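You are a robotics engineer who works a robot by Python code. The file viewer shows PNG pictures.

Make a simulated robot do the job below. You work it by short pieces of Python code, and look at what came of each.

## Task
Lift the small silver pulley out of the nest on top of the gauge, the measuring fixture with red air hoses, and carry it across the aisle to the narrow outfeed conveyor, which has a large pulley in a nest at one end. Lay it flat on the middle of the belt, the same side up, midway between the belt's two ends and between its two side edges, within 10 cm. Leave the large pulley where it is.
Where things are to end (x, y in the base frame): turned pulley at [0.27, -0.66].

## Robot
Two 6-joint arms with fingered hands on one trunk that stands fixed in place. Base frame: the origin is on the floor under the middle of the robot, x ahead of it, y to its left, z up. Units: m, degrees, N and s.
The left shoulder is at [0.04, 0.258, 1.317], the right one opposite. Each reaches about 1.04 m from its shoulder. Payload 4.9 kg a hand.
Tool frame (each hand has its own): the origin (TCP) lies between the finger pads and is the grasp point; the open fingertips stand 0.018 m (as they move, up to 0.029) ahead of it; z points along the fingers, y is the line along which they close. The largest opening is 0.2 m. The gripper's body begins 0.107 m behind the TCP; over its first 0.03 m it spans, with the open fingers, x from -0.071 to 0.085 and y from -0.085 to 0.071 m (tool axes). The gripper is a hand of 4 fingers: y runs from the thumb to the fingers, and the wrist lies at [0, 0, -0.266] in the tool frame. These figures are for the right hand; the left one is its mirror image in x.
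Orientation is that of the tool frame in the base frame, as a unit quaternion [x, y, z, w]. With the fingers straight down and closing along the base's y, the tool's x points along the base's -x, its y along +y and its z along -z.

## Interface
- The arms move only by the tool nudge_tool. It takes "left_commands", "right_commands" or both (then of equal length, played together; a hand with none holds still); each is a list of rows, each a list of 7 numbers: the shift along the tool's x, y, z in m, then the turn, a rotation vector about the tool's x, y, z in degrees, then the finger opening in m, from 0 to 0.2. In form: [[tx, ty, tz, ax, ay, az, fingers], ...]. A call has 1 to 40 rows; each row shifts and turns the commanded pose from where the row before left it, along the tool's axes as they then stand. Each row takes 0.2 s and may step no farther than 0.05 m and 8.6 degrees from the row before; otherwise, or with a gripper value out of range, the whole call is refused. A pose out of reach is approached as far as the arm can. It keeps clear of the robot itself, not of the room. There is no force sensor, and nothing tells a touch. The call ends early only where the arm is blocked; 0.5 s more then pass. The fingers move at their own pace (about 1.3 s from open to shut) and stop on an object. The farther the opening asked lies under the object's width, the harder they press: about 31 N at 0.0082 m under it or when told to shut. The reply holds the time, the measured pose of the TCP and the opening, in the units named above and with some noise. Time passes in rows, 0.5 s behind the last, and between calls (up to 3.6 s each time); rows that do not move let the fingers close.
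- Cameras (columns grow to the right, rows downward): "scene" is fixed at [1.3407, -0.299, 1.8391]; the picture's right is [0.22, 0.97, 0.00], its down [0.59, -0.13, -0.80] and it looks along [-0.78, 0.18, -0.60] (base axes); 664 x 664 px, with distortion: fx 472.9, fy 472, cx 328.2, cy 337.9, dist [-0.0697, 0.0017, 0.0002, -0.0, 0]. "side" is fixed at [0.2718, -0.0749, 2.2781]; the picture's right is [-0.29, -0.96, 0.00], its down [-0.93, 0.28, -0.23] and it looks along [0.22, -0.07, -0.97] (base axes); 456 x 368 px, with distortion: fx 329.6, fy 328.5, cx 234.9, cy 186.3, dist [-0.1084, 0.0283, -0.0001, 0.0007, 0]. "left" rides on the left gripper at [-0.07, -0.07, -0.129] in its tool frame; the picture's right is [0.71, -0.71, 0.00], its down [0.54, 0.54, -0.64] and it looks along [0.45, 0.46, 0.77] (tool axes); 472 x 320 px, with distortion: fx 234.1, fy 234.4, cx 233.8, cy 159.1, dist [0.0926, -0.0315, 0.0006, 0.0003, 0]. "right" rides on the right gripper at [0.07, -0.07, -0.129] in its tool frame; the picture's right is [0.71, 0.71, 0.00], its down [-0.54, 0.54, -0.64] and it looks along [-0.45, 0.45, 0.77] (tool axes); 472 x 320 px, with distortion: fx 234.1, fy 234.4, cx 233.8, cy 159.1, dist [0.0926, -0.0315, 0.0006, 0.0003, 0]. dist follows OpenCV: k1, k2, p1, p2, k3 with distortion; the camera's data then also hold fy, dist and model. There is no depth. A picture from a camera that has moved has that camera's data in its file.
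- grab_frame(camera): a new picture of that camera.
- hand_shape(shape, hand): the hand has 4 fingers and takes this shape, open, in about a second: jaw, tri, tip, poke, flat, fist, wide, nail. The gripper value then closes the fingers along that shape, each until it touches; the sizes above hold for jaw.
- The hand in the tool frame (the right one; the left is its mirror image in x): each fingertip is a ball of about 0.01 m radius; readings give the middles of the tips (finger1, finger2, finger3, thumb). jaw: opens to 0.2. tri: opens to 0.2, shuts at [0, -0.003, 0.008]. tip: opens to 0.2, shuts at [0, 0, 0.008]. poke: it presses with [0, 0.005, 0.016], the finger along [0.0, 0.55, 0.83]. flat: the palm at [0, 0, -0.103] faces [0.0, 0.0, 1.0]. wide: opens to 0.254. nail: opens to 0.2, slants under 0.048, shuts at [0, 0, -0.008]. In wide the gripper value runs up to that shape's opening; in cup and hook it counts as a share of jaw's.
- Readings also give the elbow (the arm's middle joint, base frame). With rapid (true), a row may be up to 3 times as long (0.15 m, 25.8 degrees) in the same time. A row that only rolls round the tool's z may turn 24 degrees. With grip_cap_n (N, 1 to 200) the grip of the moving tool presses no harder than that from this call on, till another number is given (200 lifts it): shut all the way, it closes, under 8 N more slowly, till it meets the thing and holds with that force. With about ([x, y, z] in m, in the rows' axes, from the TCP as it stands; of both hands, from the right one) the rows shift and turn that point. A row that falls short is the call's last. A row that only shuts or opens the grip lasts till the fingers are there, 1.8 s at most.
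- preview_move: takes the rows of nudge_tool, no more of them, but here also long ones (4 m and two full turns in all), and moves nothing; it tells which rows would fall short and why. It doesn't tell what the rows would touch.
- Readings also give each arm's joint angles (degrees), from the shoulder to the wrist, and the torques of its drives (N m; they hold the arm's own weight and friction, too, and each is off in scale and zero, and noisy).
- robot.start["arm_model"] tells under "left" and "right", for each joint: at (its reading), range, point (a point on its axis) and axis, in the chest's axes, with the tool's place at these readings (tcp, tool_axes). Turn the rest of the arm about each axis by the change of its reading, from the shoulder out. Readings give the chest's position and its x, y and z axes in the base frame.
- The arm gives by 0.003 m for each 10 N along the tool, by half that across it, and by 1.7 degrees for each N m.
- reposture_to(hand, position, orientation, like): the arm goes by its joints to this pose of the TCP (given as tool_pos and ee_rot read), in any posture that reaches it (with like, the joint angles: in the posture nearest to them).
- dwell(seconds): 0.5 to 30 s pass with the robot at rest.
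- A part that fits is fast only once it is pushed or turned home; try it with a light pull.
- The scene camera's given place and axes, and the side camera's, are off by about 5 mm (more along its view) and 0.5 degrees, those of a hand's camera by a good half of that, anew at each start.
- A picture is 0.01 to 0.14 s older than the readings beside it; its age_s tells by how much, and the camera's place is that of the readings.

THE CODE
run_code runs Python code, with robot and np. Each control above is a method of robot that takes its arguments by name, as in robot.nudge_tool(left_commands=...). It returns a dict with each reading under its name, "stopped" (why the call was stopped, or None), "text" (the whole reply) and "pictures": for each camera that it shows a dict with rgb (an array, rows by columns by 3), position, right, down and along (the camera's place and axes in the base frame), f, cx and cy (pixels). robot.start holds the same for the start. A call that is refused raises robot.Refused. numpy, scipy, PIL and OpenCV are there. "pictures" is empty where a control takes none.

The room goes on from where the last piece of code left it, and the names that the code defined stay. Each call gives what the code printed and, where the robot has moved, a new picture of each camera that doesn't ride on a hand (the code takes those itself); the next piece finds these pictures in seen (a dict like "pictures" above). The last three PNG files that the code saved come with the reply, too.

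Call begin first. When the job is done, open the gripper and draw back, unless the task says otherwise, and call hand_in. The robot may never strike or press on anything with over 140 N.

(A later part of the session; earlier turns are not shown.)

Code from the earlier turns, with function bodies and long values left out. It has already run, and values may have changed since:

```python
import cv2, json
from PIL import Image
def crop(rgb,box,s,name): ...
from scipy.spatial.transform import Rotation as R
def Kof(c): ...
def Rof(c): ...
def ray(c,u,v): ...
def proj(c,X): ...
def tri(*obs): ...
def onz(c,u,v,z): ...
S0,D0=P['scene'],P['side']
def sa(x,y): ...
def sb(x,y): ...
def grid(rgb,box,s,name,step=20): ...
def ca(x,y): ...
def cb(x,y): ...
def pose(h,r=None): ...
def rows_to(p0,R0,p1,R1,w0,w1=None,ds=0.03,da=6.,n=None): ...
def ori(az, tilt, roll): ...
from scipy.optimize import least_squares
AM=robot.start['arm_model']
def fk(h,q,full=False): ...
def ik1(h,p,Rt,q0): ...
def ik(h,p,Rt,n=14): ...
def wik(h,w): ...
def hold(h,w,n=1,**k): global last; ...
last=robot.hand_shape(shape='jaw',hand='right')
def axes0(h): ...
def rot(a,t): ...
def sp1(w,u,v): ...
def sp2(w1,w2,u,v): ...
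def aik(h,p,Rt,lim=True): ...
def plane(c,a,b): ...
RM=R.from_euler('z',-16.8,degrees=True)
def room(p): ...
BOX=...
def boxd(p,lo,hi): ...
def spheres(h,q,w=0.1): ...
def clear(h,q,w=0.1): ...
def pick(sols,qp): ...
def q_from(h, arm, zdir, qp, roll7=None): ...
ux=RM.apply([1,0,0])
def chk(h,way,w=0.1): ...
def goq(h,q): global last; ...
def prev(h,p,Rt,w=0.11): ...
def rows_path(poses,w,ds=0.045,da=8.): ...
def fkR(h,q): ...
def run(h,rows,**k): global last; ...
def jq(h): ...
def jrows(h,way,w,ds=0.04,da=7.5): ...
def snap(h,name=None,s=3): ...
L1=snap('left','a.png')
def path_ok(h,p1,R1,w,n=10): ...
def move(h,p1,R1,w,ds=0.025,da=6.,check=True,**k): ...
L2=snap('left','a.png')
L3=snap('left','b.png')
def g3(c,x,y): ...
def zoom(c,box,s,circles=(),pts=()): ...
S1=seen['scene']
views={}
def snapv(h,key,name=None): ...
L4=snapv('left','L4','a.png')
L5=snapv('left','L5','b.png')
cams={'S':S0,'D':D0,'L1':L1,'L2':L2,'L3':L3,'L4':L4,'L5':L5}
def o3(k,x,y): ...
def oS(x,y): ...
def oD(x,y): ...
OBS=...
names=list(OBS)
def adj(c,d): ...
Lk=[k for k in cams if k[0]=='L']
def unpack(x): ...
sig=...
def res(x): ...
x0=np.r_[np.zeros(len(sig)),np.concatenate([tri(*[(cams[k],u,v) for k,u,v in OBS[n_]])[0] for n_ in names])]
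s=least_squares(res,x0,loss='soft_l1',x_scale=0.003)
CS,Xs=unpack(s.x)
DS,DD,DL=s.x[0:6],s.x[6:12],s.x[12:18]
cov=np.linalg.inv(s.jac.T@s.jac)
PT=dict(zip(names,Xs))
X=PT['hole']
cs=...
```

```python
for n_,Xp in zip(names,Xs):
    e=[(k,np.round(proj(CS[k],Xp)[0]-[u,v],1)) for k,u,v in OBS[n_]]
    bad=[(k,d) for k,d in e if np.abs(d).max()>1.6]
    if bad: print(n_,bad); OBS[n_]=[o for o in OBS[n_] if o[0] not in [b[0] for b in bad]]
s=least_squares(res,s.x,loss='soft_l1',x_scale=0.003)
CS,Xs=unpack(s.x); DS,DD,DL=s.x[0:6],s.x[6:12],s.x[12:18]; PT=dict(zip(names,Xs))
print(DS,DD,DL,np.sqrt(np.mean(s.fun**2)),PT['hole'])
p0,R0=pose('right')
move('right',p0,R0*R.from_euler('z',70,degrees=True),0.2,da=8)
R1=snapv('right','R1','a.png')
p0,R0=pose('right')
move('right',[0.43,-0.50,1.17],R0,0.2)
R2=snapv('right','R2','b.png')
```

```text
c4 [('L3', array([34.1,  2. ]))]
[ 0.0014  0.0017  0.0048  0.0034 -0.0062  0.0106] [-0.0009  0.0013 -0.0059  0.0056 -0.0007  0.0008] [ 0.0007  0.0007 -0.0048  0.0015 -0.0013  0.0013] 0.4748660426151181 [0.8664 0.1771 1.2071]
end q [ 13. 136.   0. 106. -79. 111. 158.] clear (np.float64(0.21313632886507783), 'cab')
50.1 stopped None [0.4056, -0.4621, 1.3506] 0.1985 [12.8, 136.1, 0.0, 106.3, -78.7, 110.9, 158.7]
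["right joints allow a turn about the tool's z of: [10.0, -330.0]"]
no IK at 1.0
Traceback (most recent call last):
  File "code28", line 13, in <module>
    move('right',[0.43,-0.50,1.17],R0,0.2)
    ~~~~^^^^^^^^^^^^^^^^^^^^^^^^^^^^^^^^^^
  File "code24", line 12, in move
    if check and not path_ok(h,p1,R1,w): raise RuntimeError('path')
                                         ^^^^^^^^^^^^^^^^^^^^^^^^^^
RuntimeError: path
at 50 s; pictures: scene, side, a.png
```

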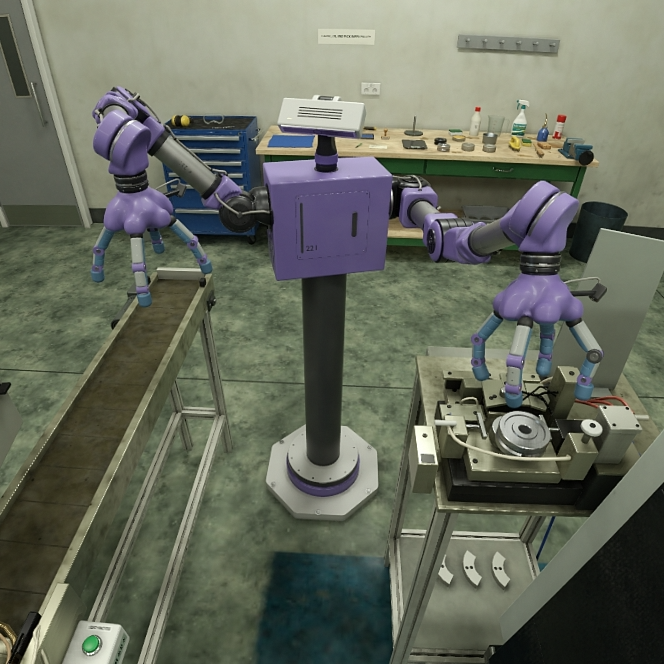

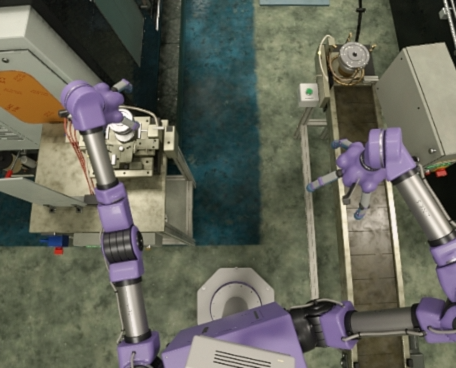

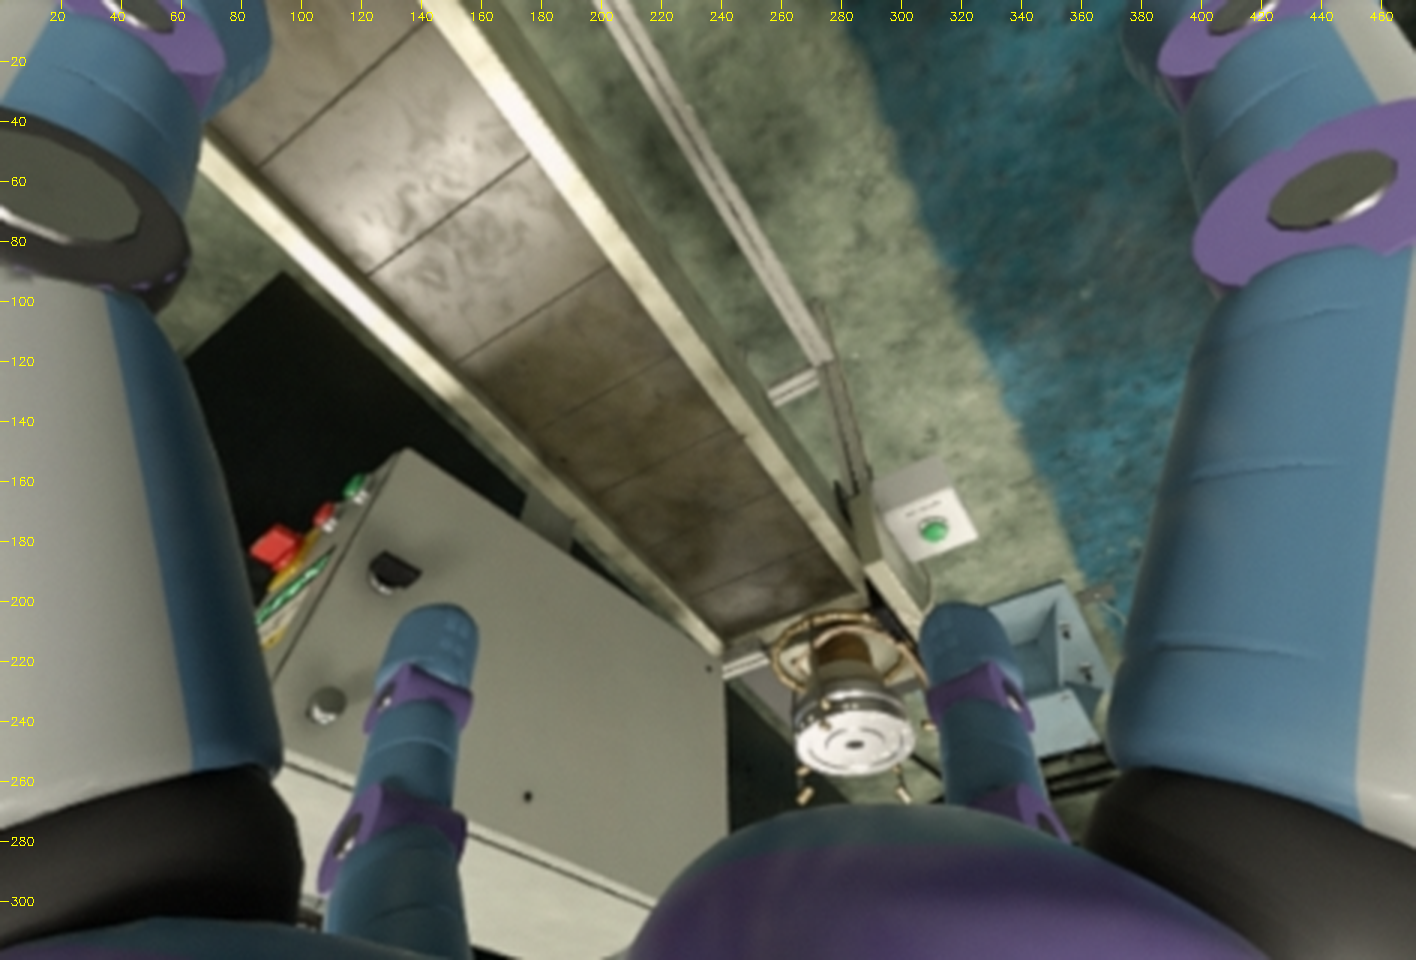

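```python
Dc=CS['D']; Sc=CS['S']
def cbD(x,y): return (Dc,)+cb(x,y)[1:]
def caS(x,y): return (Sc,)+ca(x,y)[1:]
for n_,a,b in [('switch',(392,572),(545,637)),('lock',(324,711),(612,602)),('screw',(528,797),(554,432)),('screw2',(709,668),(391,354)),('estop',(275,548),(645,692)),('button',(934,530),(116,366)),('belt end far side',(724,640),(368,345)),('big pulley',(855,744),(299,217))]:
    Xp,e=tri(g3(R1,*a),cbD(*b)); print(n_,Xp,room(Xp),e)
move('right',[0.47,-0.50,1.17],R0,0.2)
R2=snapv('right','R2','b.png')
```

```text
switch [ 0.4362 -0.8594  1.1014] [ 0.666  -0.6966  1.1014] [0.0017, 0.0017]
lock [ 0.4322 -0.8507  1.2257] [ 0.6596 -0.6894  1.2257] [0.0002, 0.0002]
screw [ 0.5985 -0.8756  1.2188] [ 0.826  -0.6652  1.2188] [0.0018, 0.0018]
screw2 [ 0.8075 -0.9022  0.9941] [ 1.0338 -0.6303  0.9941] [0.0021, 0.0021]
estop [ 0.3624 -0.9884  1.0281] [ 0.6326 -0.8415  1.0281] [0.0005, 0.0005]
button [ 0.935  -0.6459  0.8733] [ 1.0818 -0.3481  0.8733] [0.0023, 0.0023]
belt end far side [ 0.8613 -0.9331  0.9104] [ 1.0942 -0.6444  0.9104] [0.0018, 0.0018]
big pulley [ 0.9681 -0.8343  1.0525] [ 1.168  -0.5189  1.0525] [0.0022, 0.0022]
end q [ -4. 122.   0. 108. -88.  92. 171.] clear (np.float64(0.19033219795766546), 'conv')
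52.1 stopped None [0.4707, -0.4978, 1.1682] 0.1985 [-4.2, 121.8, 0.0, 107.8, -87.9, 91.8, 171.3]
["right joints allow a turn about the tool's z of: [0.0, -340.0]"]
at 52 s; pictures: scene, side, b.png
```

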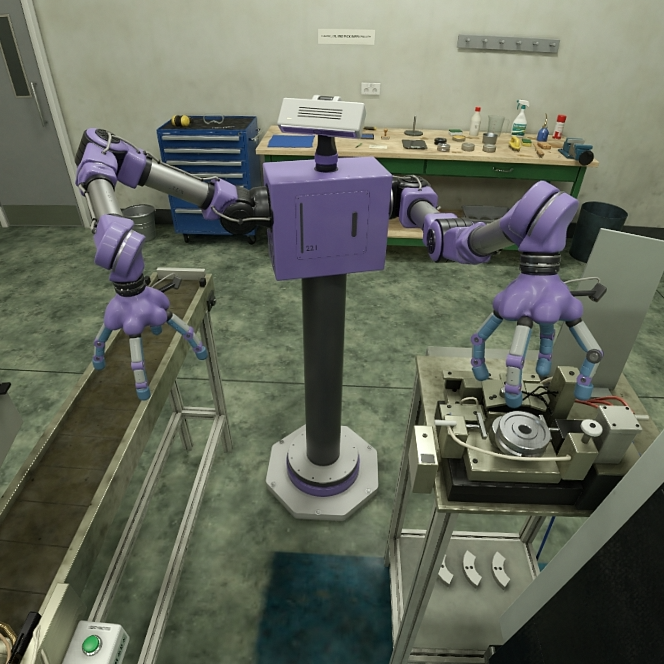

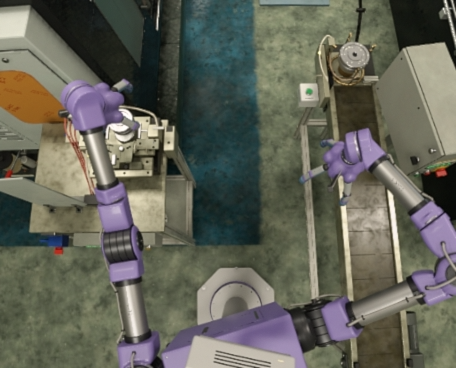

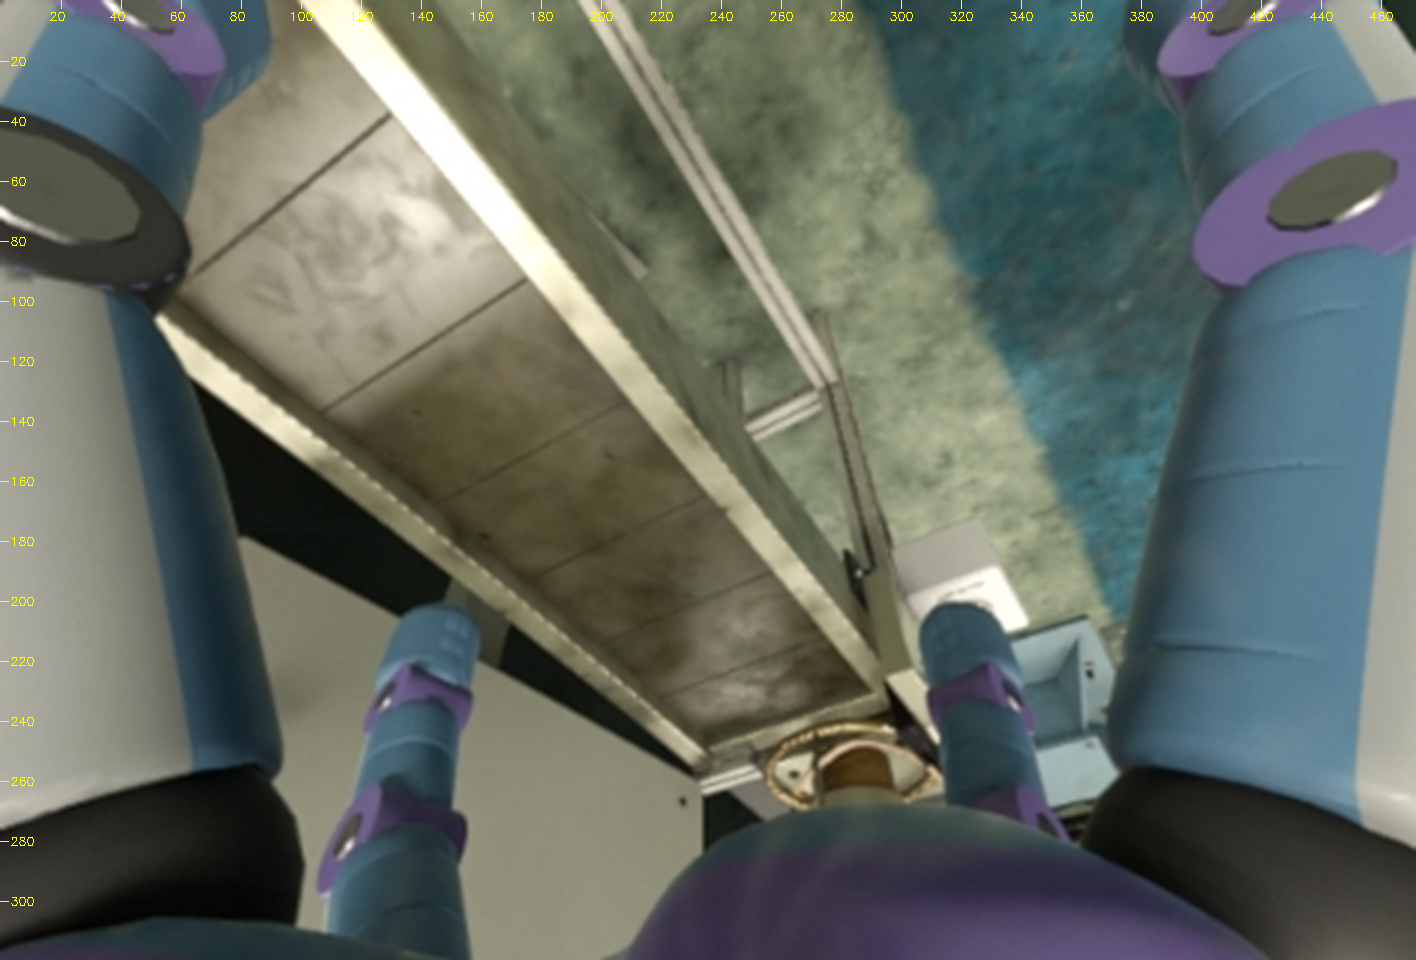

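```python
for n_,obs in [('mark1',[g3(R2,484,535),g3(R1,564,459),caS(98,719)]),('mark2',[g3(R2,740,536),caS(119,896)]),('rail mark',[g3(R2,722,510),g3(R1,745,438),caS(274,794)]),
  ('seam a',[g3(R2,322,413),g3(R1,455,363),caS(183,583)]),('seam b',[g3(R2,190,277),g3(R1,366,276),caS(232,500)]),('seam c',[g3(R2,531,577),g3(R1,592,496),caS(63,782)])]:
    Xp,e=tri(*obs); print(n_,Xp,room(Xp),e)
def topdown(c,z,name=None,X=(-0.3,1.25),Y=(-0.8,-0.35),res=0.0012):
    xs=np.arange(X[0],X[1],res); ys=np.arange(Y[1],Y[0],-res); G=np.stack(np.meshgrid(xs,ys),-1).reshape(-1,2)
    W=RM.apply(np.c_[G,np.full(len(G),z)]); uv=proj(c,W).astype(np.float32)
    Y_=(W-c['position'])@Rof(c).T; bad=(Y_[:,2]<0.05)|(np.hypot(Y_[:,0],Y_[:,1])>1.3*Y_[:,2]); uv[bad]=-10
    im=cv2.remap(c['rgb'],uv[:,0].reshape(len(ys),-1),uv[:,1].reshape(len(ys),-1),cv2.INTER_CUBIC)
    for x in np.arange(np.ceil(X[0]*10)/10,X[1],0.1): cv2.putText(im,'|%.1f'%x,(int((x-X[0])/res),12),0,0.4,(255,255,0),1)
    for y in np.arange(np.ceil(Y[0]*20)/20,Y[1],0.05): cv2.putText(im,'_%.2f'%y,(0,int((Y[1]-y)/res)),0,0.4,(255,255,0),1)
    t=room([0.27,-0.66,z]); cv2.drawMarker(im,(int((t[0]-X[0])/res),int((Y[1]-t[1])/res)),(255,0,0),0,14,1)
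    return im
D1=adj(seen['side'],DD)
Image.fromarray(np.vstack([topdown(c,0.90,Y=(-0.72,-0.38)) for c in (Sc,Dc,R1,R2)])).save('a.png')
```

```text
mark1 [ 0.5376 -0.829   0.9018] [ 0.7543 -0.6382  0.9018] [0.0012, 0.0017, 0.002]
mark2 [ 0.7077 -0.7466  0.8856] [ 0.8933 -0.5102  0.8856] [0.0318, 0.0318]
rail mark [ 0.6481 -0.6726  0.9194] [ 0.8149 -0.4566  0.9194] [0.0022, 0.0023, 0.0042]
seam a [ 0.3986 -0.7944  0.905 ] [ 0.6112 -0.6453  0.905 ] [0.0031, 0.0055, 0.0073]
seam b [ 0.3029 -0.7667  0.9014] [ 0.5115 -0.6464  0.9014] [0.0073, 0.0086, 0.0025]
seam c [ 0.591  -0.8473  0.9003] [ 0.8107 -0.6404  0.9003] [0.002, 0.0062, 0.0062]
at 52 s; pictures: a.png
```

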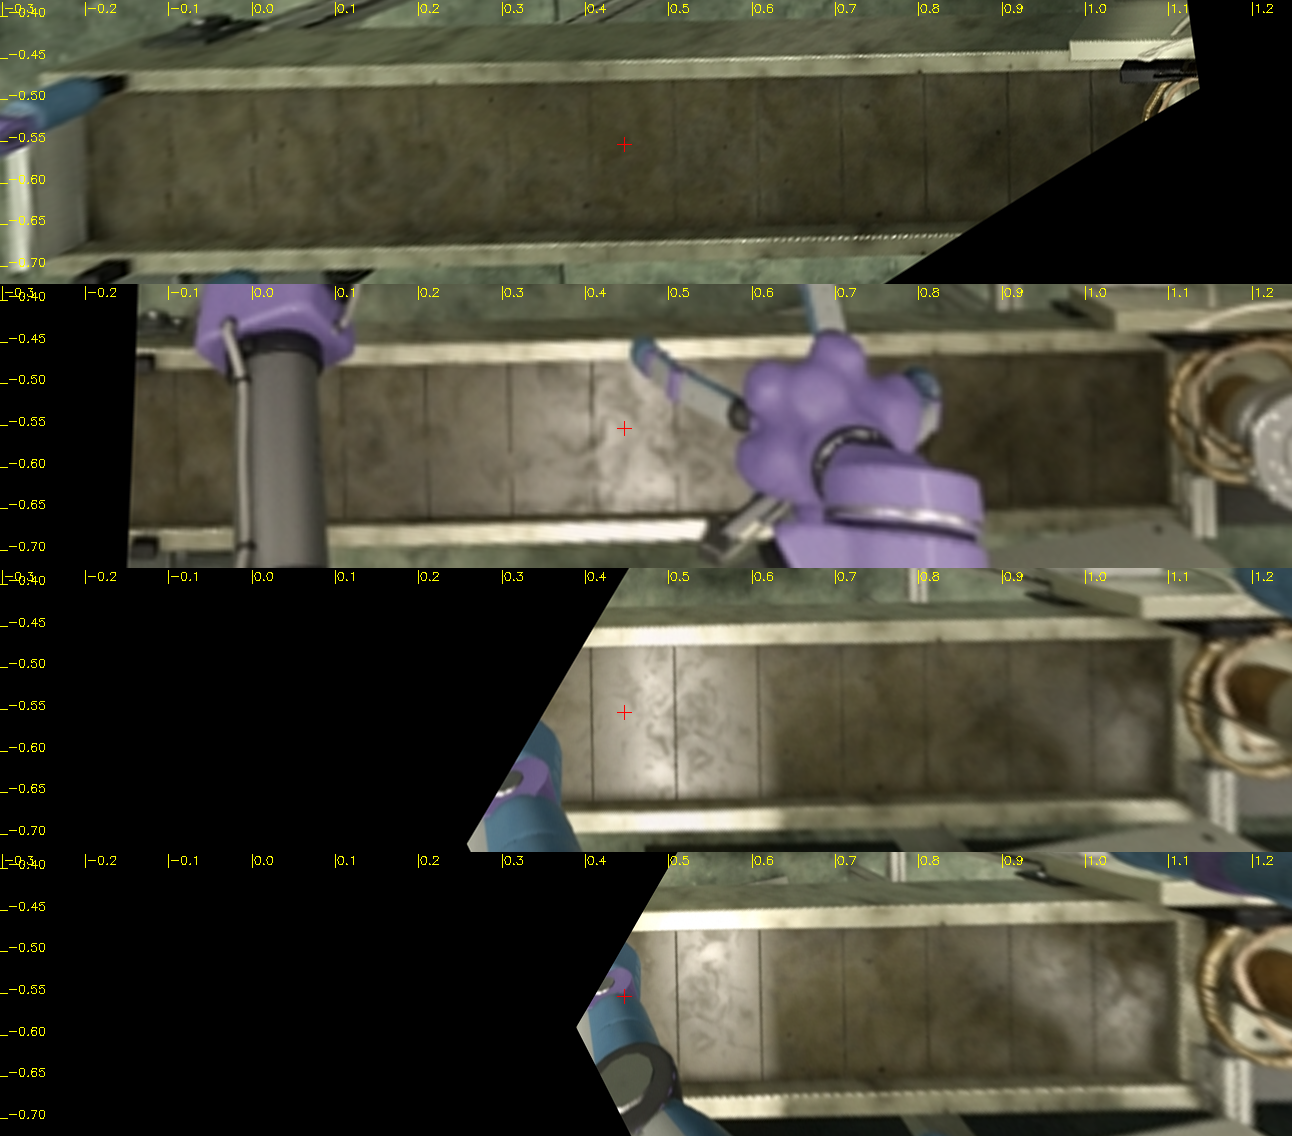

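```python
def toolcam(h):
    sx=-1 if h=='left' else 1
    c=dict(L1); c['position']=np.array([0.07*sx,-0.07,-0.129])
    Rt=pose('left',robot.start)[1] if h=='left' else pose('right',robot.start)[1]
    c0=robot.start['pictures'][h]
    for k in ('right','down','along'): c[k]=Rt.inv().apply(c0[k])
    c['position']=Rt.inv().apply(c0['position']-pose(h,robot.start)[0])
    return c
TL=toolcam('left'); print(TL['position'],TL['right'],TL['down'],TL['along'])
TLa=adj(TL,DL)
def onplane(c,px,axis,val):
    o,d=ray(*g3(c,*px)); return o+d*(val-o[axis])/d[axis]
for c,nm in [(TL,'nominal'),(TLa,'adjusted')]:
  print(nm)
  for w,a,b,a2,b2,f1,f2 in [(0.11,(202,248),(385,180),(1215,233),(975,227),(938,628),(1012,790)),(0.16,(103,218),(259,95),(1310,207),(1092,134),(980,668),(1022,810)),(0.14,(133,226),(305,128),(1278,215),(1037,178),(966,655),(1020,800))]:
    print(w,'f',onplane(c,a,1,-0.013),onplane(c,b,1,-0.012),'thumb',onplane(c,a2,0,-0.013),onplane(c,b2,0,-0.012),'far',onplane(c,f1,0,-0.012),onplane(c,f2,0,-0.013))
Sx=adj(seen['scene'],DS)
pL,RL=pose('left'); pR,RR=pose('right')
def tp(p,Rt,v): return p+Rt.apply(v)
def marks(p,Rt,tips): return [(tp(p,Rt,t),(255,0,0)) for t in tips]+[(tp(p,Rt,np.r_[np.array(d)*0.055,-0.11]),(0,255,0)) for d in ([1,0],[0,1],[-1,0],[0,-1])]+[(tp(p,Rt,[0,0,-0.266]),(255,255,0))]
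Image.fromarray(zoom(Sx,(450,170,630,420),5,[(tp(pL,RL,[0,0,z]),RL.apply([0,0,1]),0.075,(0,255,255)) for z in (-0.135,)],marks(pL,RL,last['left_fingertips']))).save('a.png')
Image.fromarray(zoom(Sx,(60,200,240,420),5,[(tp(pR,RR,[0,0,z]),RR.apply([0,0,1]),0.075,(0,255,255)) for z in (-0.135,)],marks(pR,RR,last['right_fingertips']))).save('b.png')
```

```text
[-0.07   -0.0689 -0.1294] [ 0.7071 -0.7072 -0.0005] [ 0.5421  0.5424 -0.6419] [0.4542 0.4536 0.7668]
nominal
0.11 f [-0.0846 -0.013  -0.0587] [-0.0784 -0.012  -0.0208] thumb [-0.013  -0.0854 -0.0565] [-0.012  -0.0694 -0.0216] far [-0.012  -0.0448 -0.0837] [-0.013  -0.0468 -0.1011]
0.16 f [-0.0907 -0.013  -0.063 ] [-0.0944 -0.012  -0.0245] thumb [-0.013  -0.0911 -0.0611] [-0.012  -0.087  -0.0217] far [-0.012  -0.0474 -0.0897] [-0.013  -0.047  -0.1028]
0.14 f [-0.0891 -0.013  -0.0617] [-0.0888 -0.012  -0.0237] thumb [-0.013  -0.0893 -0.0595] [-0.012  -0.0791 -0.0217] far [-0.012  -0.0466 -0.0878] [-0.013  -0.0471 -0.102 ]
adjusted
0.11 f [-0.0863 -0.013  -0.0602] [-0.0798 -0.012  -0.0209] thumb [-0.013  -0.088  -0.0591] [-0.012  -0.0717 -0.0236] far [-0.012  -0.0466 -0.087 ] [-0.013  -0.0486 -0.1048]
0.16 f [-0.0927 -0.013  -0.0646] [-0.0963 -0.012  -0.0248] thumb [-0.013  -0.0939 -0.0637] [-0.012  -0.0897 -0.0237] far [-0.012  -0.0493 -0.0931] [-0.013  -0.0488 -0.1064]
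0.14 f [-0.0909 -0.013  -0.0632] [-0.0905 -0.012  -0.0239] thumb [-0.013  -0.0921 -0.0622] [-0.012  -0.0816 -0.0237] far [-0.012  -0.0484 -0.0912] [-0.013  -0.049  -0.1057]
at 52 s; pictures: a.png, b.png
```

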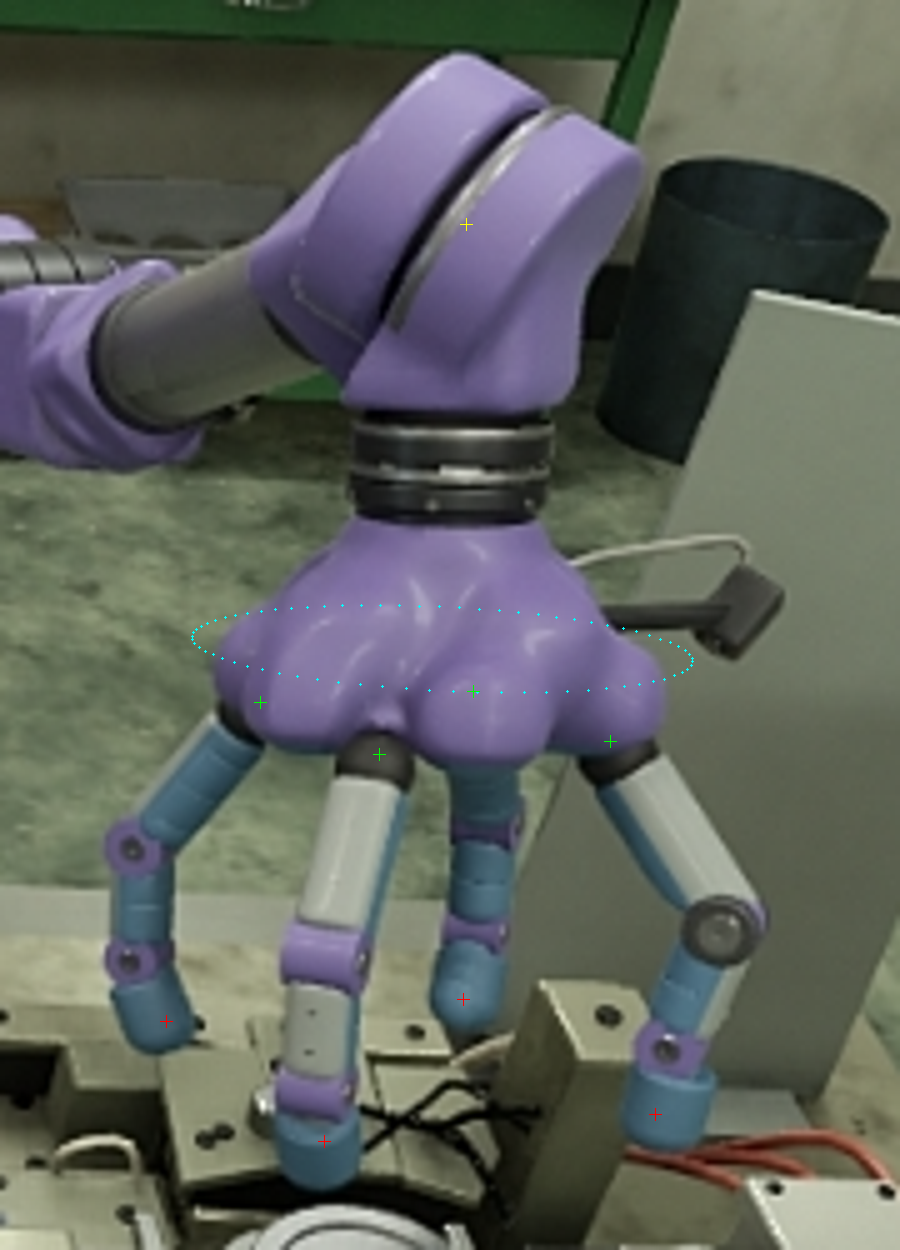

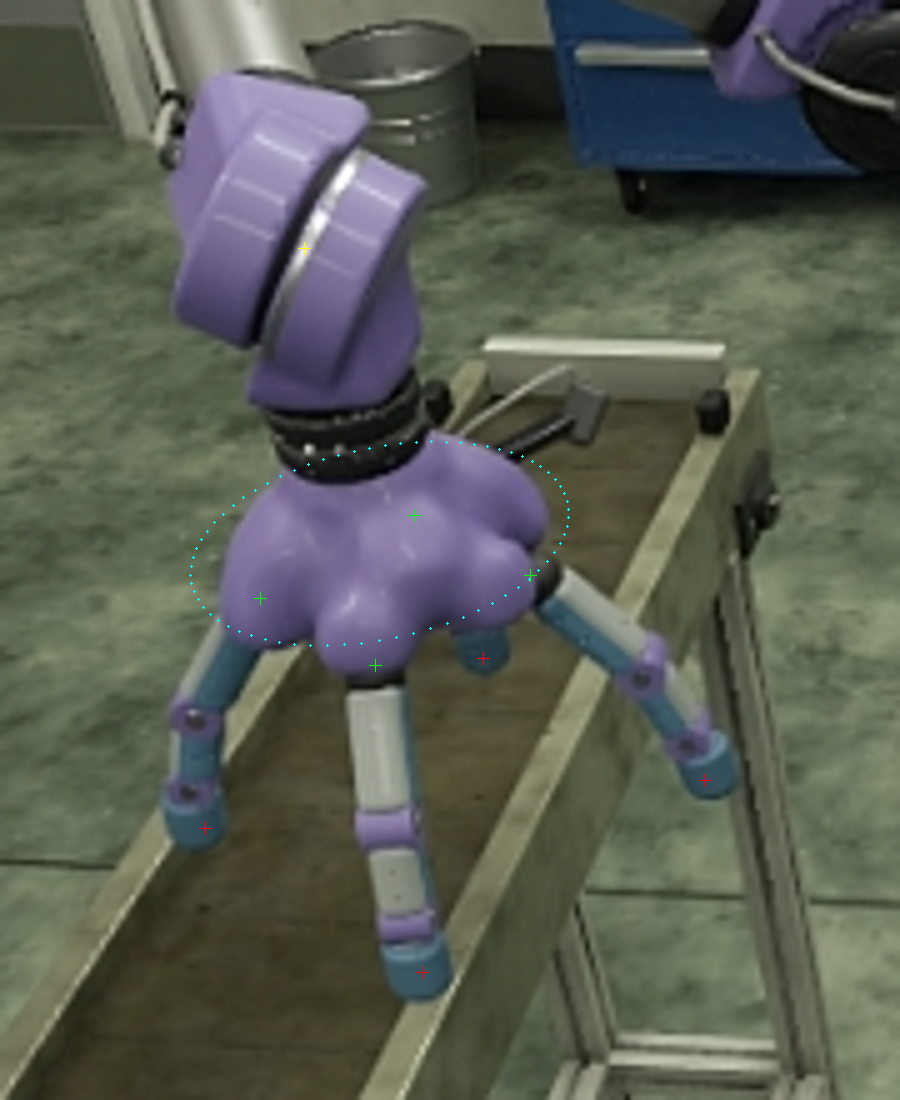

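```python
BOX['conv']=([-0.25,-0.67,0],[1.15,-0.445,0.92]); BOX['cab']=([0.60,-1.1,0.95],[1.15,-0.67,1.32])
RG=np.array(AM['right']['range'])
def margin(q): 
    m=np.minimum(q-RG[:,0],RG[:,1]-q); return np.min(m[[0,1,3,4,5]])
TG=np.array([0.27,-0.66,0.95])
for s_ in (0,0.03):
  print('s',s_)
  for az in [120,135,150,163,175,-170,-155,-140,-125]:
    out=[]
    for t in [36,40,44,48,52,56,60,64,70]:
        sol=aik('right',TG+s_*ux,ori(az,t,45))+aik('right',TG+s_*ux,ori(az,t,-135))
        tags=sorted(set(('U' if q[1]>90 else 'D')+('+' if q[5]>0 else '-') for q in sol if margin(q)>3))
        out.append('%d:%s'%(t,''.join(tags)))
    print(az,out)
for az,t in [(163,48),(163,55),(-170,55),(150,55)]:
    print(az,t,[np.round(q) for q in aik('right',TG,ori(az,t,45))],room(TG-0.266*ori(az,t,0).apply([0,0,1])))
```

```text
s 0
120 ['36:', '40:', '44:', '48:D+U+', '52:U+', '56:', '60:', '64:', '70:']
135 ['36:', '40:', '44:D+U+', '48:U+', '52:U+', '56:', '60:', '64:', '70:']
150 ['36:', '40:', '44:U+', '48:U+', '52:U+', '56:', '60:', '64:', '70:']
163 ['36:', '40:D+D-U+U-', '44:U+U-', '48:U+', '52:U+', '56:', '60:', '64:', '70:']
175 ['36:', '40:D+D-U+U-', '44:U+U-', '48:U+U-', '52:U+', '56:U+', '60:', '64:', '70:']
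-170 ['36:', '40:', '44:U+U-', '48:U+U-', '52:U+U-', '56:U+U-', '60:U+U-', '64:', '70:']
-155 ['36:', '40:', '44:U+U-', '48:U+U-', '52:U+U-', '56:U+U-', '60:U+U-', '64:U+U-', '70:']
-140 ['36:', '40:', '44:', '48:U+U-', '52:U+U-', '56:U+U-', '60:U+U-', '64:U+U-', '70:']
-125 ['36:', '40:', '44:', '48:', '52:', '56:U+U-', '60:U+U-', '64:U+U-', '70:U+U-']
s 0.03
120 ['36:', '40:', '44:D+U+', '48:U+', '52:', '56:', '60:', '64:', '70:']
135 ['36:', '40:D+U+', '44:U+', '48:U+', '52:', '56:', '60:', '64:', '70:']
150 ['36:D+D-U+U-', '40:U+', '44:U+', '48:U+', '52:', '56:', '60:', '64:', '70:']
163 ['36:U+U-', '40:U+U-', '44:U+', '48:U+', '52:', '56:', '60:', '64:', '70:']
175 ['36:U+U-', '40:U+U-', '44:U+U-', '48:U+', '52:U+', '56:', '60:', '64:', '70:']
-170 ['36:D-U+U-', '40:U+U-', '44:U+U-', '48:U+U-', '52:U+U-', '56:U+U-', '60:', '64:', '70:']
-155 ['36:', '40:U+U-', '44:U+U-', '48:U+U-', '52:U+U-', '56:U+U-', '60:U+U-', '64:', '70:']
-140 ['36:', '40:', '44:U+U-', '48:U+U-', '52:U+U-', '56:U+U-', '60:U+U-', '64:U+U-', '70:']
-125 ['36:', '40:', '44:', '48:D+D-U+U-', '52:U+U-', '56:U+U-', '60:U+U-', '64:U+U-', '70:']
163 48 [array([-51., 114.,   0.,  75., -92., 116., -85.])] [ 0.6469 -0.5545  1.128 ]
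163 55 [array([-63., 122.,   0.,  68., -84., 120., -93.])] [ 0.6671 -0.5546  1.1026]
-170 55 [array([ -56.,  124.,    0.,   85.,  152., -111.,  161.]), array([ -56.,  124.,    0.,   85., -100.,  111.,  -91.])] [ 0.6437 -0.4555  1.1026]
150 55 [array([-65., 120.,   0.,  62., -78., 124., -92.])] [ 0.6614 -0.6035  1.1026]
at 52 s; pictures: none, as the robot has not moved
```

```python
PR,PH=0.044,0.035
def hand_pts(h,w,tips=None):
    # sample spheres of a hand in its tool frame: centres, radii, labels
    C=[];Rr=[];Lb=[]
    sx=-1 if h=='left' else 1
    for i,d in enumerate(([sx,0],[0,1],[-sx,0],[0,-1])):
        d=np.array(d,float); r=w/2+0.01 if tips is None else np.hypot(*tips[i][:2])
        ww=2*(r-0.01)
        kr=np.interp(ww,[0.03,0.058,0.09,0.11,0.14,0.16,0.2],[0.066,0.074,0.082,0.086,0.09,0.092,0.095]); kz=np.interp(ww,[0.03,0.09,0.16,0.2],[-0.05,-0.056,-0.063,-0.065])
        jr=r+np.interp(ww,[0.03,0.11,0.16,0.2],[0.02,0.013,0.005,-0.002]); jz=np.interp(ww,[0.03,0.11,0.16],[-0.011,-0.018,-0.022])
        ch=[(0.053,-0.11,0.013),(kr,kz,0.013),(jr,jz,0.012),(r,0.008,0.0105)]
        for a,b in zip(ch[:-1],ch[1:]):
            for t in np.linspace(0,1,6)[1:]:
                v=np.array(a)+(np.array(b)-np.array(a))*t; C.append([*(d*v[0]),v[1]]);Rr.append(v[2]);Lb.append('tip%d'%i if (b is ch[-1] and t>0.7) else 'f%d'%i)
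    for a in np.arange(0,360,22.5): C.append([0.047*np.cos(np.radians(a)),0.047*np.sin(np.radians(a)),-0.128]);Rr.append(0.025);Lb.append('palm')
    C+= [[0,0,-0.14],[0,0,-0.19],[0,0,-0.266],[0.07*sx,-0.07,-0.135],[0.055*sx,-0.055,-0.14]];Rr+=[0.037,0.04,0.065,0.02,0.012];Lb+=['palm','neck','wrist','cam','cam']
    return np.array(C),np.array(Rr),np.array(Lb)
def hh(TLp,wl,TRp,wr,tl=None):
    a,ra,la=hand_pts('left',wl,tl); b,rb,lb=hand_pts('right',wr)
    A=TLp[0]+TLp[1].apply(a); B=TRp[0]+TRp[1].apply(b)
    D=np.linalg.norm(A[:,None]-B[None],axis=2)-ra[:,None]-rb[None]; i,j=np.unravel_index(D.argmin(),D.shape)
    return round(float(D.min()),4),str(la[i]),str(lb[j])
def cyl_d(Pn):
    dr=np.hypot(Pn[:,0],Pn[:,1])-PR; dz=np.abs(Pn[:,2])-PH/2
    return np.hypot(np.maximum(dr,0),np.maximum(dz,0))+np.minimum(np.maximum(dr,dz),0)
def mul(A,B): return (A[0]+A[1].apply(B[0]),A[1]*B[1])
def inv(A): return (-A[1].inv().apply(A[0]),A[1].inv())
PC=PT['hole']-[0,0,PH/2]
# least tilt for the left grasp
for t in [14,14.5,15,15.5,16,17]:
    Rg=ori(-9,t,135); pg=PC+[0,0,0.004]-Rg.apply([0,0,0.008]); print(t,pg,[np.round(q,1) for q in aik('left',pg,Rg) if q[5]<0])
Rg=ori(0,15.5,135); T_PL=(np.array([0,0,0.004])-Rg.apply([0,0,0.008]),Rg)   # left tool in the pulley frame
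def T_PR(azr,al,roll,back=0.012):
    Rr_=ori(azr,al,roll); return (-Rr_.apply([0,0,0.008+back]),Rr_)
for azr in (135,-135):
  for al in (90,80,70):
    for roll in (45,135,-135,-45):
        T=T_PR(azr,al,roll); cam=T[1].apply([0.07,-0.07,0])
        app=min(hh(T_PL,0.088,(T[0]-T[1].apply([0,0,k]),T[1]),0.09) for k in np.linspace(0,0.1,11))
        print(azr,al,roll,'cam z %.2f'%cam[2],'approach',app,'closed',hh(T_PL,0.088,T,0.058),'L open',hh(T_PL,0.112,T,0.058))
```

```text
14 [0.8645 0.1774 1.2013] []
14.5 [0.8644 0.1774 1.2013] []
15 [0.8643 0.1774 1.2013] [array([  98.8,   -5.2,    0. ,    3.5,   35.2, -105.6,  -15.2]), array([  92.3,   -5.2,    0. ,   16. ,   38.9, -114.2,  -10.8])]
15.5 [0.8643 0.1774 1.2013] [array([  89.8,   -5.3,    0. ,   20.7,   40.1, -116.8,   -9.4])]
16 [0.8642 0.1775 1.2013] [array([  88.1,   -5.3,    0. ,   23.9,   40.8, -118.4,   -8.5])]
17 [0.8641 0.1775 1.2012] [array([  85.6,   -5.3,    0. ,   28.8,   41.8, -120.4,   -7.4])]
135 90 45 cam z -0.10 approach (0.0053, 'f2', 'tip2') closed (0.0105, 'tip2', 'tip2') L open (0.0171, 'f1', 'f1')
135 90 135 cam z -0.00 approach (0.0053, 'f2', 'tip1') closed (0.0105, 'tip2', 'tip1') L open (0.0171, 'f1', 'f0')
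135 90 -135 cam z 0.10 approach (0.0053, 'f2', 'tip0') closed (0.0105, 'tip2', 'tip0') L open (0.0171, 'f1', 'f3')
135 90 -45 cam z 0.00 approach (0.0053, 'f2', 'tip3') closed (0.0105, 'tip2', 'tip3') L open (0.0171, 'f1', 'f2')
135 80 45 cam z -0.10 approach (0.0026, 'f2', 'tip2') closed (0.0092, 'tip2', 'tip2') L open (0.0129, 'f1', 'f1')
135 80 135 cam z -0.00 approach (0.0026, 'f2', 'tip1') closed (0.0092, 'tip2', 'tip1') L open (0.0129, 'f1', 'f0')
135 80 -135 cam z 0.10 approach (0.0026, 'f2', 'tip0') closed (0.0092, 'tip2', 'tip0') L open (0.0129, 'f1', 'f3')
135 80 -45 cam z -0.00 approach (0.0026, 'f2', 'tip3') closed (0.0092, 'tip2', 'tip3') L open (0.0129, 'f1', 'f2')
135 70 45 cam z -0.09 approach (0.0006, 'f2', 'tip2') closed (0.0077, 'f2', 'f2') L open (0.007, 'f1', 'f1')
135 70 135 cam z -0.00 approach (0.0006, 'f2', 'tip1') closed (0.0077, 'f2', 'f1') L open (0.007, 'f1', 'f0')
135 70 -135 cam z 0.09 approach (0.0006, 'f2', 'tip0') closed (0.0077, 'f2', 'f0') L open (0.007, 'f1', 'f3')
135 70 -45 cam z 0.00 approach (0.0006, 'f2', 'tip3') closed (0.0077, 'f2', 'f3') L open (0.007, 'f1', 'f2')
-135 90 45 cam z -0.10 approach (0.0053, 'f1', 'tip1') closed (0.0105, 'tip1', 'tip1') L open (0.0171, 'f2', 'f2')
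-135 90 135 cam z -0.00 approach (0.0053, 'f1', 'tip0') closed (0.0105, 'tip1', 'tip0') L open (0.0171, 'f2', 'f1')
-135 90 -135 cam z 0.10 approach (0.0053, 'f1', 'tip3') closed (0.0105, 'tip1', 'tip3') L open (0.0171, 'f2', 'f0')
-135 90 -45 cam z 0.00 approach (0.0053, 'f1', 'tip2') closed (0.0105, 'tip1', 'tip2') L open (0.0171, 'f2', 'f3')
-135 80 45 cam z -0.10 approach (0.0026, 'f1', 'tip1') closed (0.0092, 'tip1', 'tip1') L open (0.0129, 'f2', 'f2')
-135 80 135 cam z -0.00 approach (0.0026, 'f1', 'tip0') closed (0.0092, 'tip1', 'tip0') L open (0.0129, 'f2', 'f1')
-135 80 -135 cam z 0.10 approach (0.0026, 'f1', 'tip3') closed (0.0092, 'tip1', 'tip3') L open (0.0129, 'f2', 'f0')
-135 80 -45 cam z 0.00 approach (0.0026, 'f1', 'tip2') closed (0.0092, 'tip1', 'tip2') L open (0.0129, 'f2', 'f3')
-135 70 45 cam z -0.09 approach (0.0006, 'f1', 'tip1') closed (0.0077, 'f1', 'f1') L open (0.007, 'f2', 'f2')
-135 70 135 cam z -0.00 approach (0.0006, 'f1', 'tip0') closed (0.0077, 'f1', 'f0') L open (0.007, 'f2', 'f1')
-135 70 -135 cam z 0.09 approach (0.0006, 'f1', 'tip3') closed (0.0077, 'f1', 'f3') L open (0.007, 'f2', 'f0')
-135 70 -45 cam z 0.00 approach (0.0006, 'f1', 'tip2') closed (0.0077, 'f1', 'f2') L open (0.007, 'f2', 'f3')
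at 52 s; pictures: none, as the robot has not moved
```

```python
def ikb(h,T,br):
    s=[q for q in aik(h,T[0],T[1],lim=False) if (q[1]>90 or q[1]<-90)==(br[0]=='U') and (q[5]>0)==(br[1]=='+') and q[3]>9]
    return s[0] if s else None
def marg(q,br):
    if q is None: return -50
    m=[q[0]+66,170-q[0],(q[1]+23)*2,(147-q[1])*2,q[3]-25,144-q[3],164-abs(q[4]),150-abs(q[5]),abs(q[5])-20,abs(q[1]-90)-8]
    return min(m)
def evalH(x,azr,rollR,brR='U+',verbose=False):
    Tp=(np.array(x[:3]),R.from_rotvec(np.radians([x[3],x[4],0]))*R.from_euler('z',x[5],degrees=True))
    TLh=mul(Tp,T_PL); TRh=mul(Tp,T_PR(azr,90,rollR))
    back=lambda T,k:(T[0]-T[1].apply([0,0,k]),T[1])
    qs=[('left',ikb('left',TLh,'D-')),('left',ikb('left',back(TLh,0.07),'D-')),('right',ikb('right',TRh,brR)),('right',ikb('right',back(TRh,0.09),brR))]
    m=[marg(q,0) for h,q in qs]
    if verbose:
        for h,q in qs: print('  ',h,np.round(q),clear(h,q))
    return m,np.hypot(x[3],x[4])
from scipy.optimize import differential_evolution
import time
t0=time.time()
for azr in (135,-135):
    def cost(x):
        m,t=evalH(x,azr,135); return t+5*sum(max(0,6-k) for k in m)
    r_=differential_evolution(cost,[(0.35,0.8),(-0.35,0.1),(1.1,1.65),(-60,60),(-60,60),(-azr+20,-azr+130)],popsize=10,maxiter=45,seed=1,polish=False)
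    print(azr,r_.x,r_.fun,evalH(r_.x,azr,135,verbose=True),time.time()-t0)
```

```text
left [ 109.  -25.    0.   36.   94. -128.  -43.] (np.float64(0.13618896740264086), 'trunk')
   left [ 114.  -20.    0.   33.  103. -135.  -39.] (np.float64(0.13284562473058892), 'trunk')
   right [ 17. 144.   0. 112.  21.  28. 121.] (np.float64(0.2127966400131998), 'trunk')
   right [ 34. 123.   0. 115. -35.  39. 161.] (np.float64(0.23132463186374327), 'trunk')
135 [  0.6064  -0.2465   1.5695 -33.2132  -9.0931 -96.8294] 85.43350895019783 ([np.float64(-3.2624486097371346), np.float64(6.394690778244467), np.float64(5.0628451849463545), np.float64(19.004589287419407)], np.float64(34.43549182624393)) 53.380372285842896
   left [ 107.  -25.    0.   38.   98. -139. -123.] (np.float64(0.1384245064297724), 'trunk')
   left [ 115.  -20.    0.   31.  106. -143. -121.] (np.float64(0.12890329155967678), 'trunk')
   right [ 14. 143.   0. 112.  24.  34.  97.] (np.float64(0.22091038268425467), 'trunk')
   right [ 31. 121.   0. 114. -28.  42. 135.] (np.float64(0.25505794794772974), 'trunk')
-135 [  0.6038  -0.2287   1.5435 -42.658  -22.3358 181.7311] 98.04098004223354 ([np.float64(-3.816987484467404), np.float64(5.839135859249268), np.float64(7.128563670728454), np.float64(22.484405960306674)], np.float64(48.151721916142854)) 104.95896601676941
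at 52 s; pictures: none, as the robot has not moved
```

```python
from scipy.optimize import minimize
t0=time.time()
for azr in (135,-135):
  for x0 in ([0.7,-0.05,1.2,-10,-10,-azr+70],[0.7,-0.1,1.3,-20,-15,-azr+50]):
    def cost(y):
        x=y*[0.01,0.01,0.01,1,1,1]
        m,t=evalH(x,azr,135,'D+'); 
        return t+3*sum(max(0,12-k) for k in m)+300*max(0,x[1]+0.08)+300*max(0,1.2-x[2])
    y0=np.array(x0)/[0.01,0.01,0.01,1,1,1]
    r_=minimize(cost,y0,method='Nelder-Mead',options=dict(maxfev=500,initial_simplex=np.vstack([y0,y0+np.eye(6)*8])))
    x=r_.x*[0.01,0.01,0.01,1,1,1]
    print(azr,x,r_.fun,evalH(x,azr,135,'D+',verbose=True),time.time()-t0)
```

```text
left [  81.  -17.    0.   37.   67. -126.  -38.] (np.float64(-0.0016814717894403225), 'gauge')
   left [  85.  -14.    0.   39.   77. -137.  -30.] (np.float64(0.02858204395775844), 'gauge')
   right [  49.    9.    0.   72. -134.  102.  132.] (np.float64(0.07870699685078321), 'gauge')
   right [  48.   19.    0.   75. -126.  106.  132.] (np.float64(0.16751607595214163), 'gauge')
135 [  0.7846  -0.08     1.2104 -14.5306  -0.3046 -62.852 ] 14.698811866223226 ([np.float64(11.94497680117405), np.float64(13.307018244965604), np.float64(29.784113944505464), np.float64(37.596196582756065)], np.float64(14.533742269745376)) 12.268293619155884
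   left [  85.  -17.    0.   37.   68. -127.  -60.] (np.float64(0.03723084242803194), 'gauge')
   left [  89.  -14.    0.   38.   77. -137.  -52.] (np.float64(0.08423085893970311), 'gauge')
   right [  37.    6.    0.   95. -136.   75.  149.] (np.float64(0.06784930092840999), 'gauge')
   right [  30.   21.    0.  105. -123.   72.  155.] (np.float64(0.10341633541828747), 'conv')
135 [  0.7887  -0.0787   1.2629 -12.4166  -9.616  -84.0839] 16.618941503380274 ([np.float64(11.828542275581754), np.float64(12.649389924097136), np.float64(27.59208352489688), np.float64(39.13843334029525)], np.float64(15.70477633202095)) 23.87454581260681
   left [  91.  -16.    0.   37.   61. -127. -133.] (np.float64(0.08976600912408124), 'gauge')
   left [  95.  -14.    0.   39.   70. -138. -125.] (np.float64(0.1467527074092018), 'gauge')
   right [  59.    5.    0.   65. -127.   94.  105.] (np.float64(0.06518923453887121), 'gauge')
   right [  56.   15.    0.   70. -120.   99.  105.] (np.float64(0.1398447190402263), 'gauge')
-135 [  0.8123  -0.0375   1.3303 -14.4624 -34.068  207.7715] 49.77723356611801 ([np.float64(11.999329227286808), np.float64(12.002982161416128), np.float64(36.827536648168234), np.float64(43.58101001730296)], np.float64(37.01067964139701)) 32.8913037776947
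   left [  90.  -17.    0.   37.   71. -128. -110.] (np.float64(0.08472187086649352), 'gauge')
   left [  94.  -14.    0.   38.   80. -138. -103.] (np.float64(0.13736765858000197), 'gauge')
   right [  74.    8.    0.   45. -147.  127.   92.] (np.float64(0.12445544827016812), 'gauge')
   right [  80.   15.    0.   37. -151.  136.   82.] (np.float64(0.20566614128062222), 'gauge')
-135 [  0.7831  -0.0869   1.3259 -19.0515 -25.364  225.2541] 31.72210801531458 ([np.float64(12.009926190149486), np.float64(12.003343769466653), np.float64(16.797041150856558), np.float64(12.05386673188599)], np.float64(31.72210801531458)) 44.18315410614014
at 52 s; pictures: none, as the robot has not moved
```

```python
xH=np.array([0.78,-0.09,1.29,-15,-8,-75.])
print(evalH(xH,135,135,'D+',verbose=True))
TpH=(xH[:3],R.from_rotvec(np.radians([xH[3],xH[4],0]))*R.from_euler('z',xH[5],degrees=True))
TRH=mul(TpH,T_PR(135,90,135)); TLH=mul(TpH,T_PL)
print('R tool',TRH[0],TRH[1].apply([0,0,1]),'cam',TRH[1].apply([0.07,-0.07,0]),'L tool',TLH[0],TLH[1].apply([0,0,1]))
ZB=0.900
def env_hand(T,w):
    c,r,lb=hand_pts('right',w); Pn=room(T[0]+T[1].apply(c))
    out={'belt':Pn[:,2]-ZB-r,'railN':boxd(Pn,[-0.3,-0.468,0.8],[1.2,-0.445,0.922])-r,'railF':boxd(Pn,[-0.3,-0.67,0.8],[1.2,-0.645,0.922])-r,'cab':boxd(Pn,*BOX['cab'])-r}
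    return {k:(round(float(v.min()),4),str(lb[v.argmin()])) for k,v in out.items()}
def low_tips(T,w):
    r=w/2+0.01; t=T[0]+T[1].apply([[r,0,.008],[0,r,.008],[-r,0,.008],[0,-r,.008]]); return t[np.argsort(t[:,2])[:2]]
for az,tau in [(172,50),(175,52),(178,54)]:
    Rt=ori(az,tau,135); u=-np.array([np.cos(np.radians(az)),np.sin(np.radians(az)),0])
    for w,zt in [(0.058,0.027),(0.078,0.012),(0.13,0.012)]:
        lt=low_tips((np.zeros(3),Rt),w).mean(0); p=np.array([0.27,-0.662,ZB+zt])+0.01*u-lt
        q=ikb('right',(p,Rt),'U+'); print(az,tau,w,p,None if q is None else np.round(q),env_hand((p,Rt),w))
```

```text
left [  85.  -18.    0.   40.   70. -129.  -47.] (np.float64(0.06167577130443658), 'gauge')
   left [  90.  -15.    0.   41.   80. -139.  -39.] (np.float64(0.11163610337289384), 'gauge')
   right [  45.   10.    0.   88. -135.   89.  144.] (np.float64(0.09490138753378335), 'gauge')
   right [  41.   24.    0.   95. -122.   88.  148.] (np.float64(0.13767276197578787), 'conv')
([np.float64(10.856728846538317), np.float64(10.76023937201984), np.float64(29.024205501560914), np.float64(42.2883903015467)], np.float64(17.0))
R tool [ 0.7698 -0.1069  1.2931] [ 0.5109  0.8456 -0.1546] cam [-0.084   0.0463 -0.0246] L tool [ 0.7779 -0.085   1.3006] [ 0.1964 -0.4967 -0.8454]
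172 50 0.058 [ 0.2684 -0.6618  0.9533] [-52. 117.   0.  78. -95. 115.   2.] {'belt': (0.0165, 'tip2'), 'railN': (0.0224, 'f2'), 'railF': (0.0418, 'f3'), 'cab': (0.027, 'cam')}
172 50 0.078 [ 0.2639 -0.6611  0.9437] [-53. 117.   0.  78. -94. 113.   3.] {'belt': (0.0015, 'tip2'), 'railN': (0.0127, 'f2'), 'railF': (0.0342, 'f3'), 'cab': (0.03, 'cam')}
172 50 0.13 [ 0.2522 -0.6595  0.9578] [ -46.  112.    0.   82. -104.  120.    2.] {'belt': (0.0015, 'tip2'), 'railN': (0.0104, 'f2'), 'railF': (0.0236, 'f3'), 'cab': (0.0386, 'cam')}
175 52 0.058 [ 0.2693 -0.6619  0.9537] [-55. 120.   0.  78. -94. 115.  -0.] {'belt': (0.0165, 'tip2'), 'railN': (0.0185, 'f2'), 'railF': (0.0447, 'f3'), 'cab': (0.0271, 'cam')}
175 52 0.078 [ 0.265  -0.6616  0.9442] [-56. 120.   0.  78. -93. 113.   1.] {'belt': (0.0015, 'tip2'), 'railN': (0.0088, 'f2'), 'railF': (0.0378, 'f3'), 'cab': (0.029, 'cam')}
175 52 0.13 [ 0.2537 -0.6606  0.9587] [ -50.  115.    0.   81. -102.  119.    1.] {'belt': (0.0015, 'tip2'), 'railN': (0.0084, 'f2'), 'railF': (0.026, 'f3'), 'cab': (0.035, 'cam')}
178 54 0.058 [ 0.2703 -0.662   0.954 ] [-57. 122.   0.  78. -94. 115.  -2.] {'belt': (0.0165, 'tip2'), 'railN': (0.0146, 'f2'), 'railF': (0.0477, 'f3'), 'cab': (0.0303, 'cam')}
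178 54 0.078 [ 0.2661 -0.6619  0.9447] [-58. 123.   0.  78. -93. 113.  -1.] {'belt': (0.0015, 'tip2'), 'railN': (0.0049, 'f2'), 'railF': (0.0415, 'f3'), 'cab': (0.031, 'cam')}
178 54 0.13 [ 0.2553 -0.6615  0.9596] [ -53.  118.    0.   81. -100.  118.   -1.] {'belt': (0.0015, 'tip2'), 'railN': (0.006, 'f2'), 'railF': (0.0286, 'f3'), 'cab': (0.0343, 'cam')}
at 52 s; pictures: none, as the robot has not moved
```

```python
RLD=ori(174,51,135); PLD=np.array([0.269,-0.662,0.9535])
qK4=ikb('right',(PLD+[0,0,0.08],RLD),'U+')
qK3=ikb('right',(np.array([0.36,-0.52,1.15]),ori(155,45,135)),'U+'); print(qK3,qK4)
way=[jq('right'),qK3,qK4]; chk('right',way,0.1)
hold('right',0.09)
rows=jrows('right',way,0.09); print(len(rows))
t=robot.preview_move(right_commands=rows[:40])['text'].split('\n')[0]; print(t)
if t.startswith('every'): run('right',rows)
R3=snapv('right','R3','a.png')
```

```text
[-26.4369 124.7805   0.      88.6046 -87.634  134.7452  16.9987] [ -34.3011  109.2765    0.       83.4961 -121.9401  140.2623  -10.256 ]
[-26. 125.   0.  89. -88. 135.  17.] [ 0.36   -0.5201  1.15  ] wrist [ 0.5303 -0.5995  1.3379] (np.float64(0.14266321605487278), 'cab')
[ -34.  109.    0.   83. -122.  140.  -10.] [ 0.269  -0.6621  1.0335] wrist [ 0.4744 -0.6836  1.2007] (np.float64(0.02418550005090997), 'cab')
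23
every row is in reach
59.9 stopped None [0.2678, -0.6606, 1.032] 0.0886 [-33.7, 108.7, 0.0, 83.9, -122.8, 140.9, -10.3]
["right joints allow a turn about the tool's z of: [180.0, -160.0]"]
at 60 s; pictures: scene, side, a.png
```

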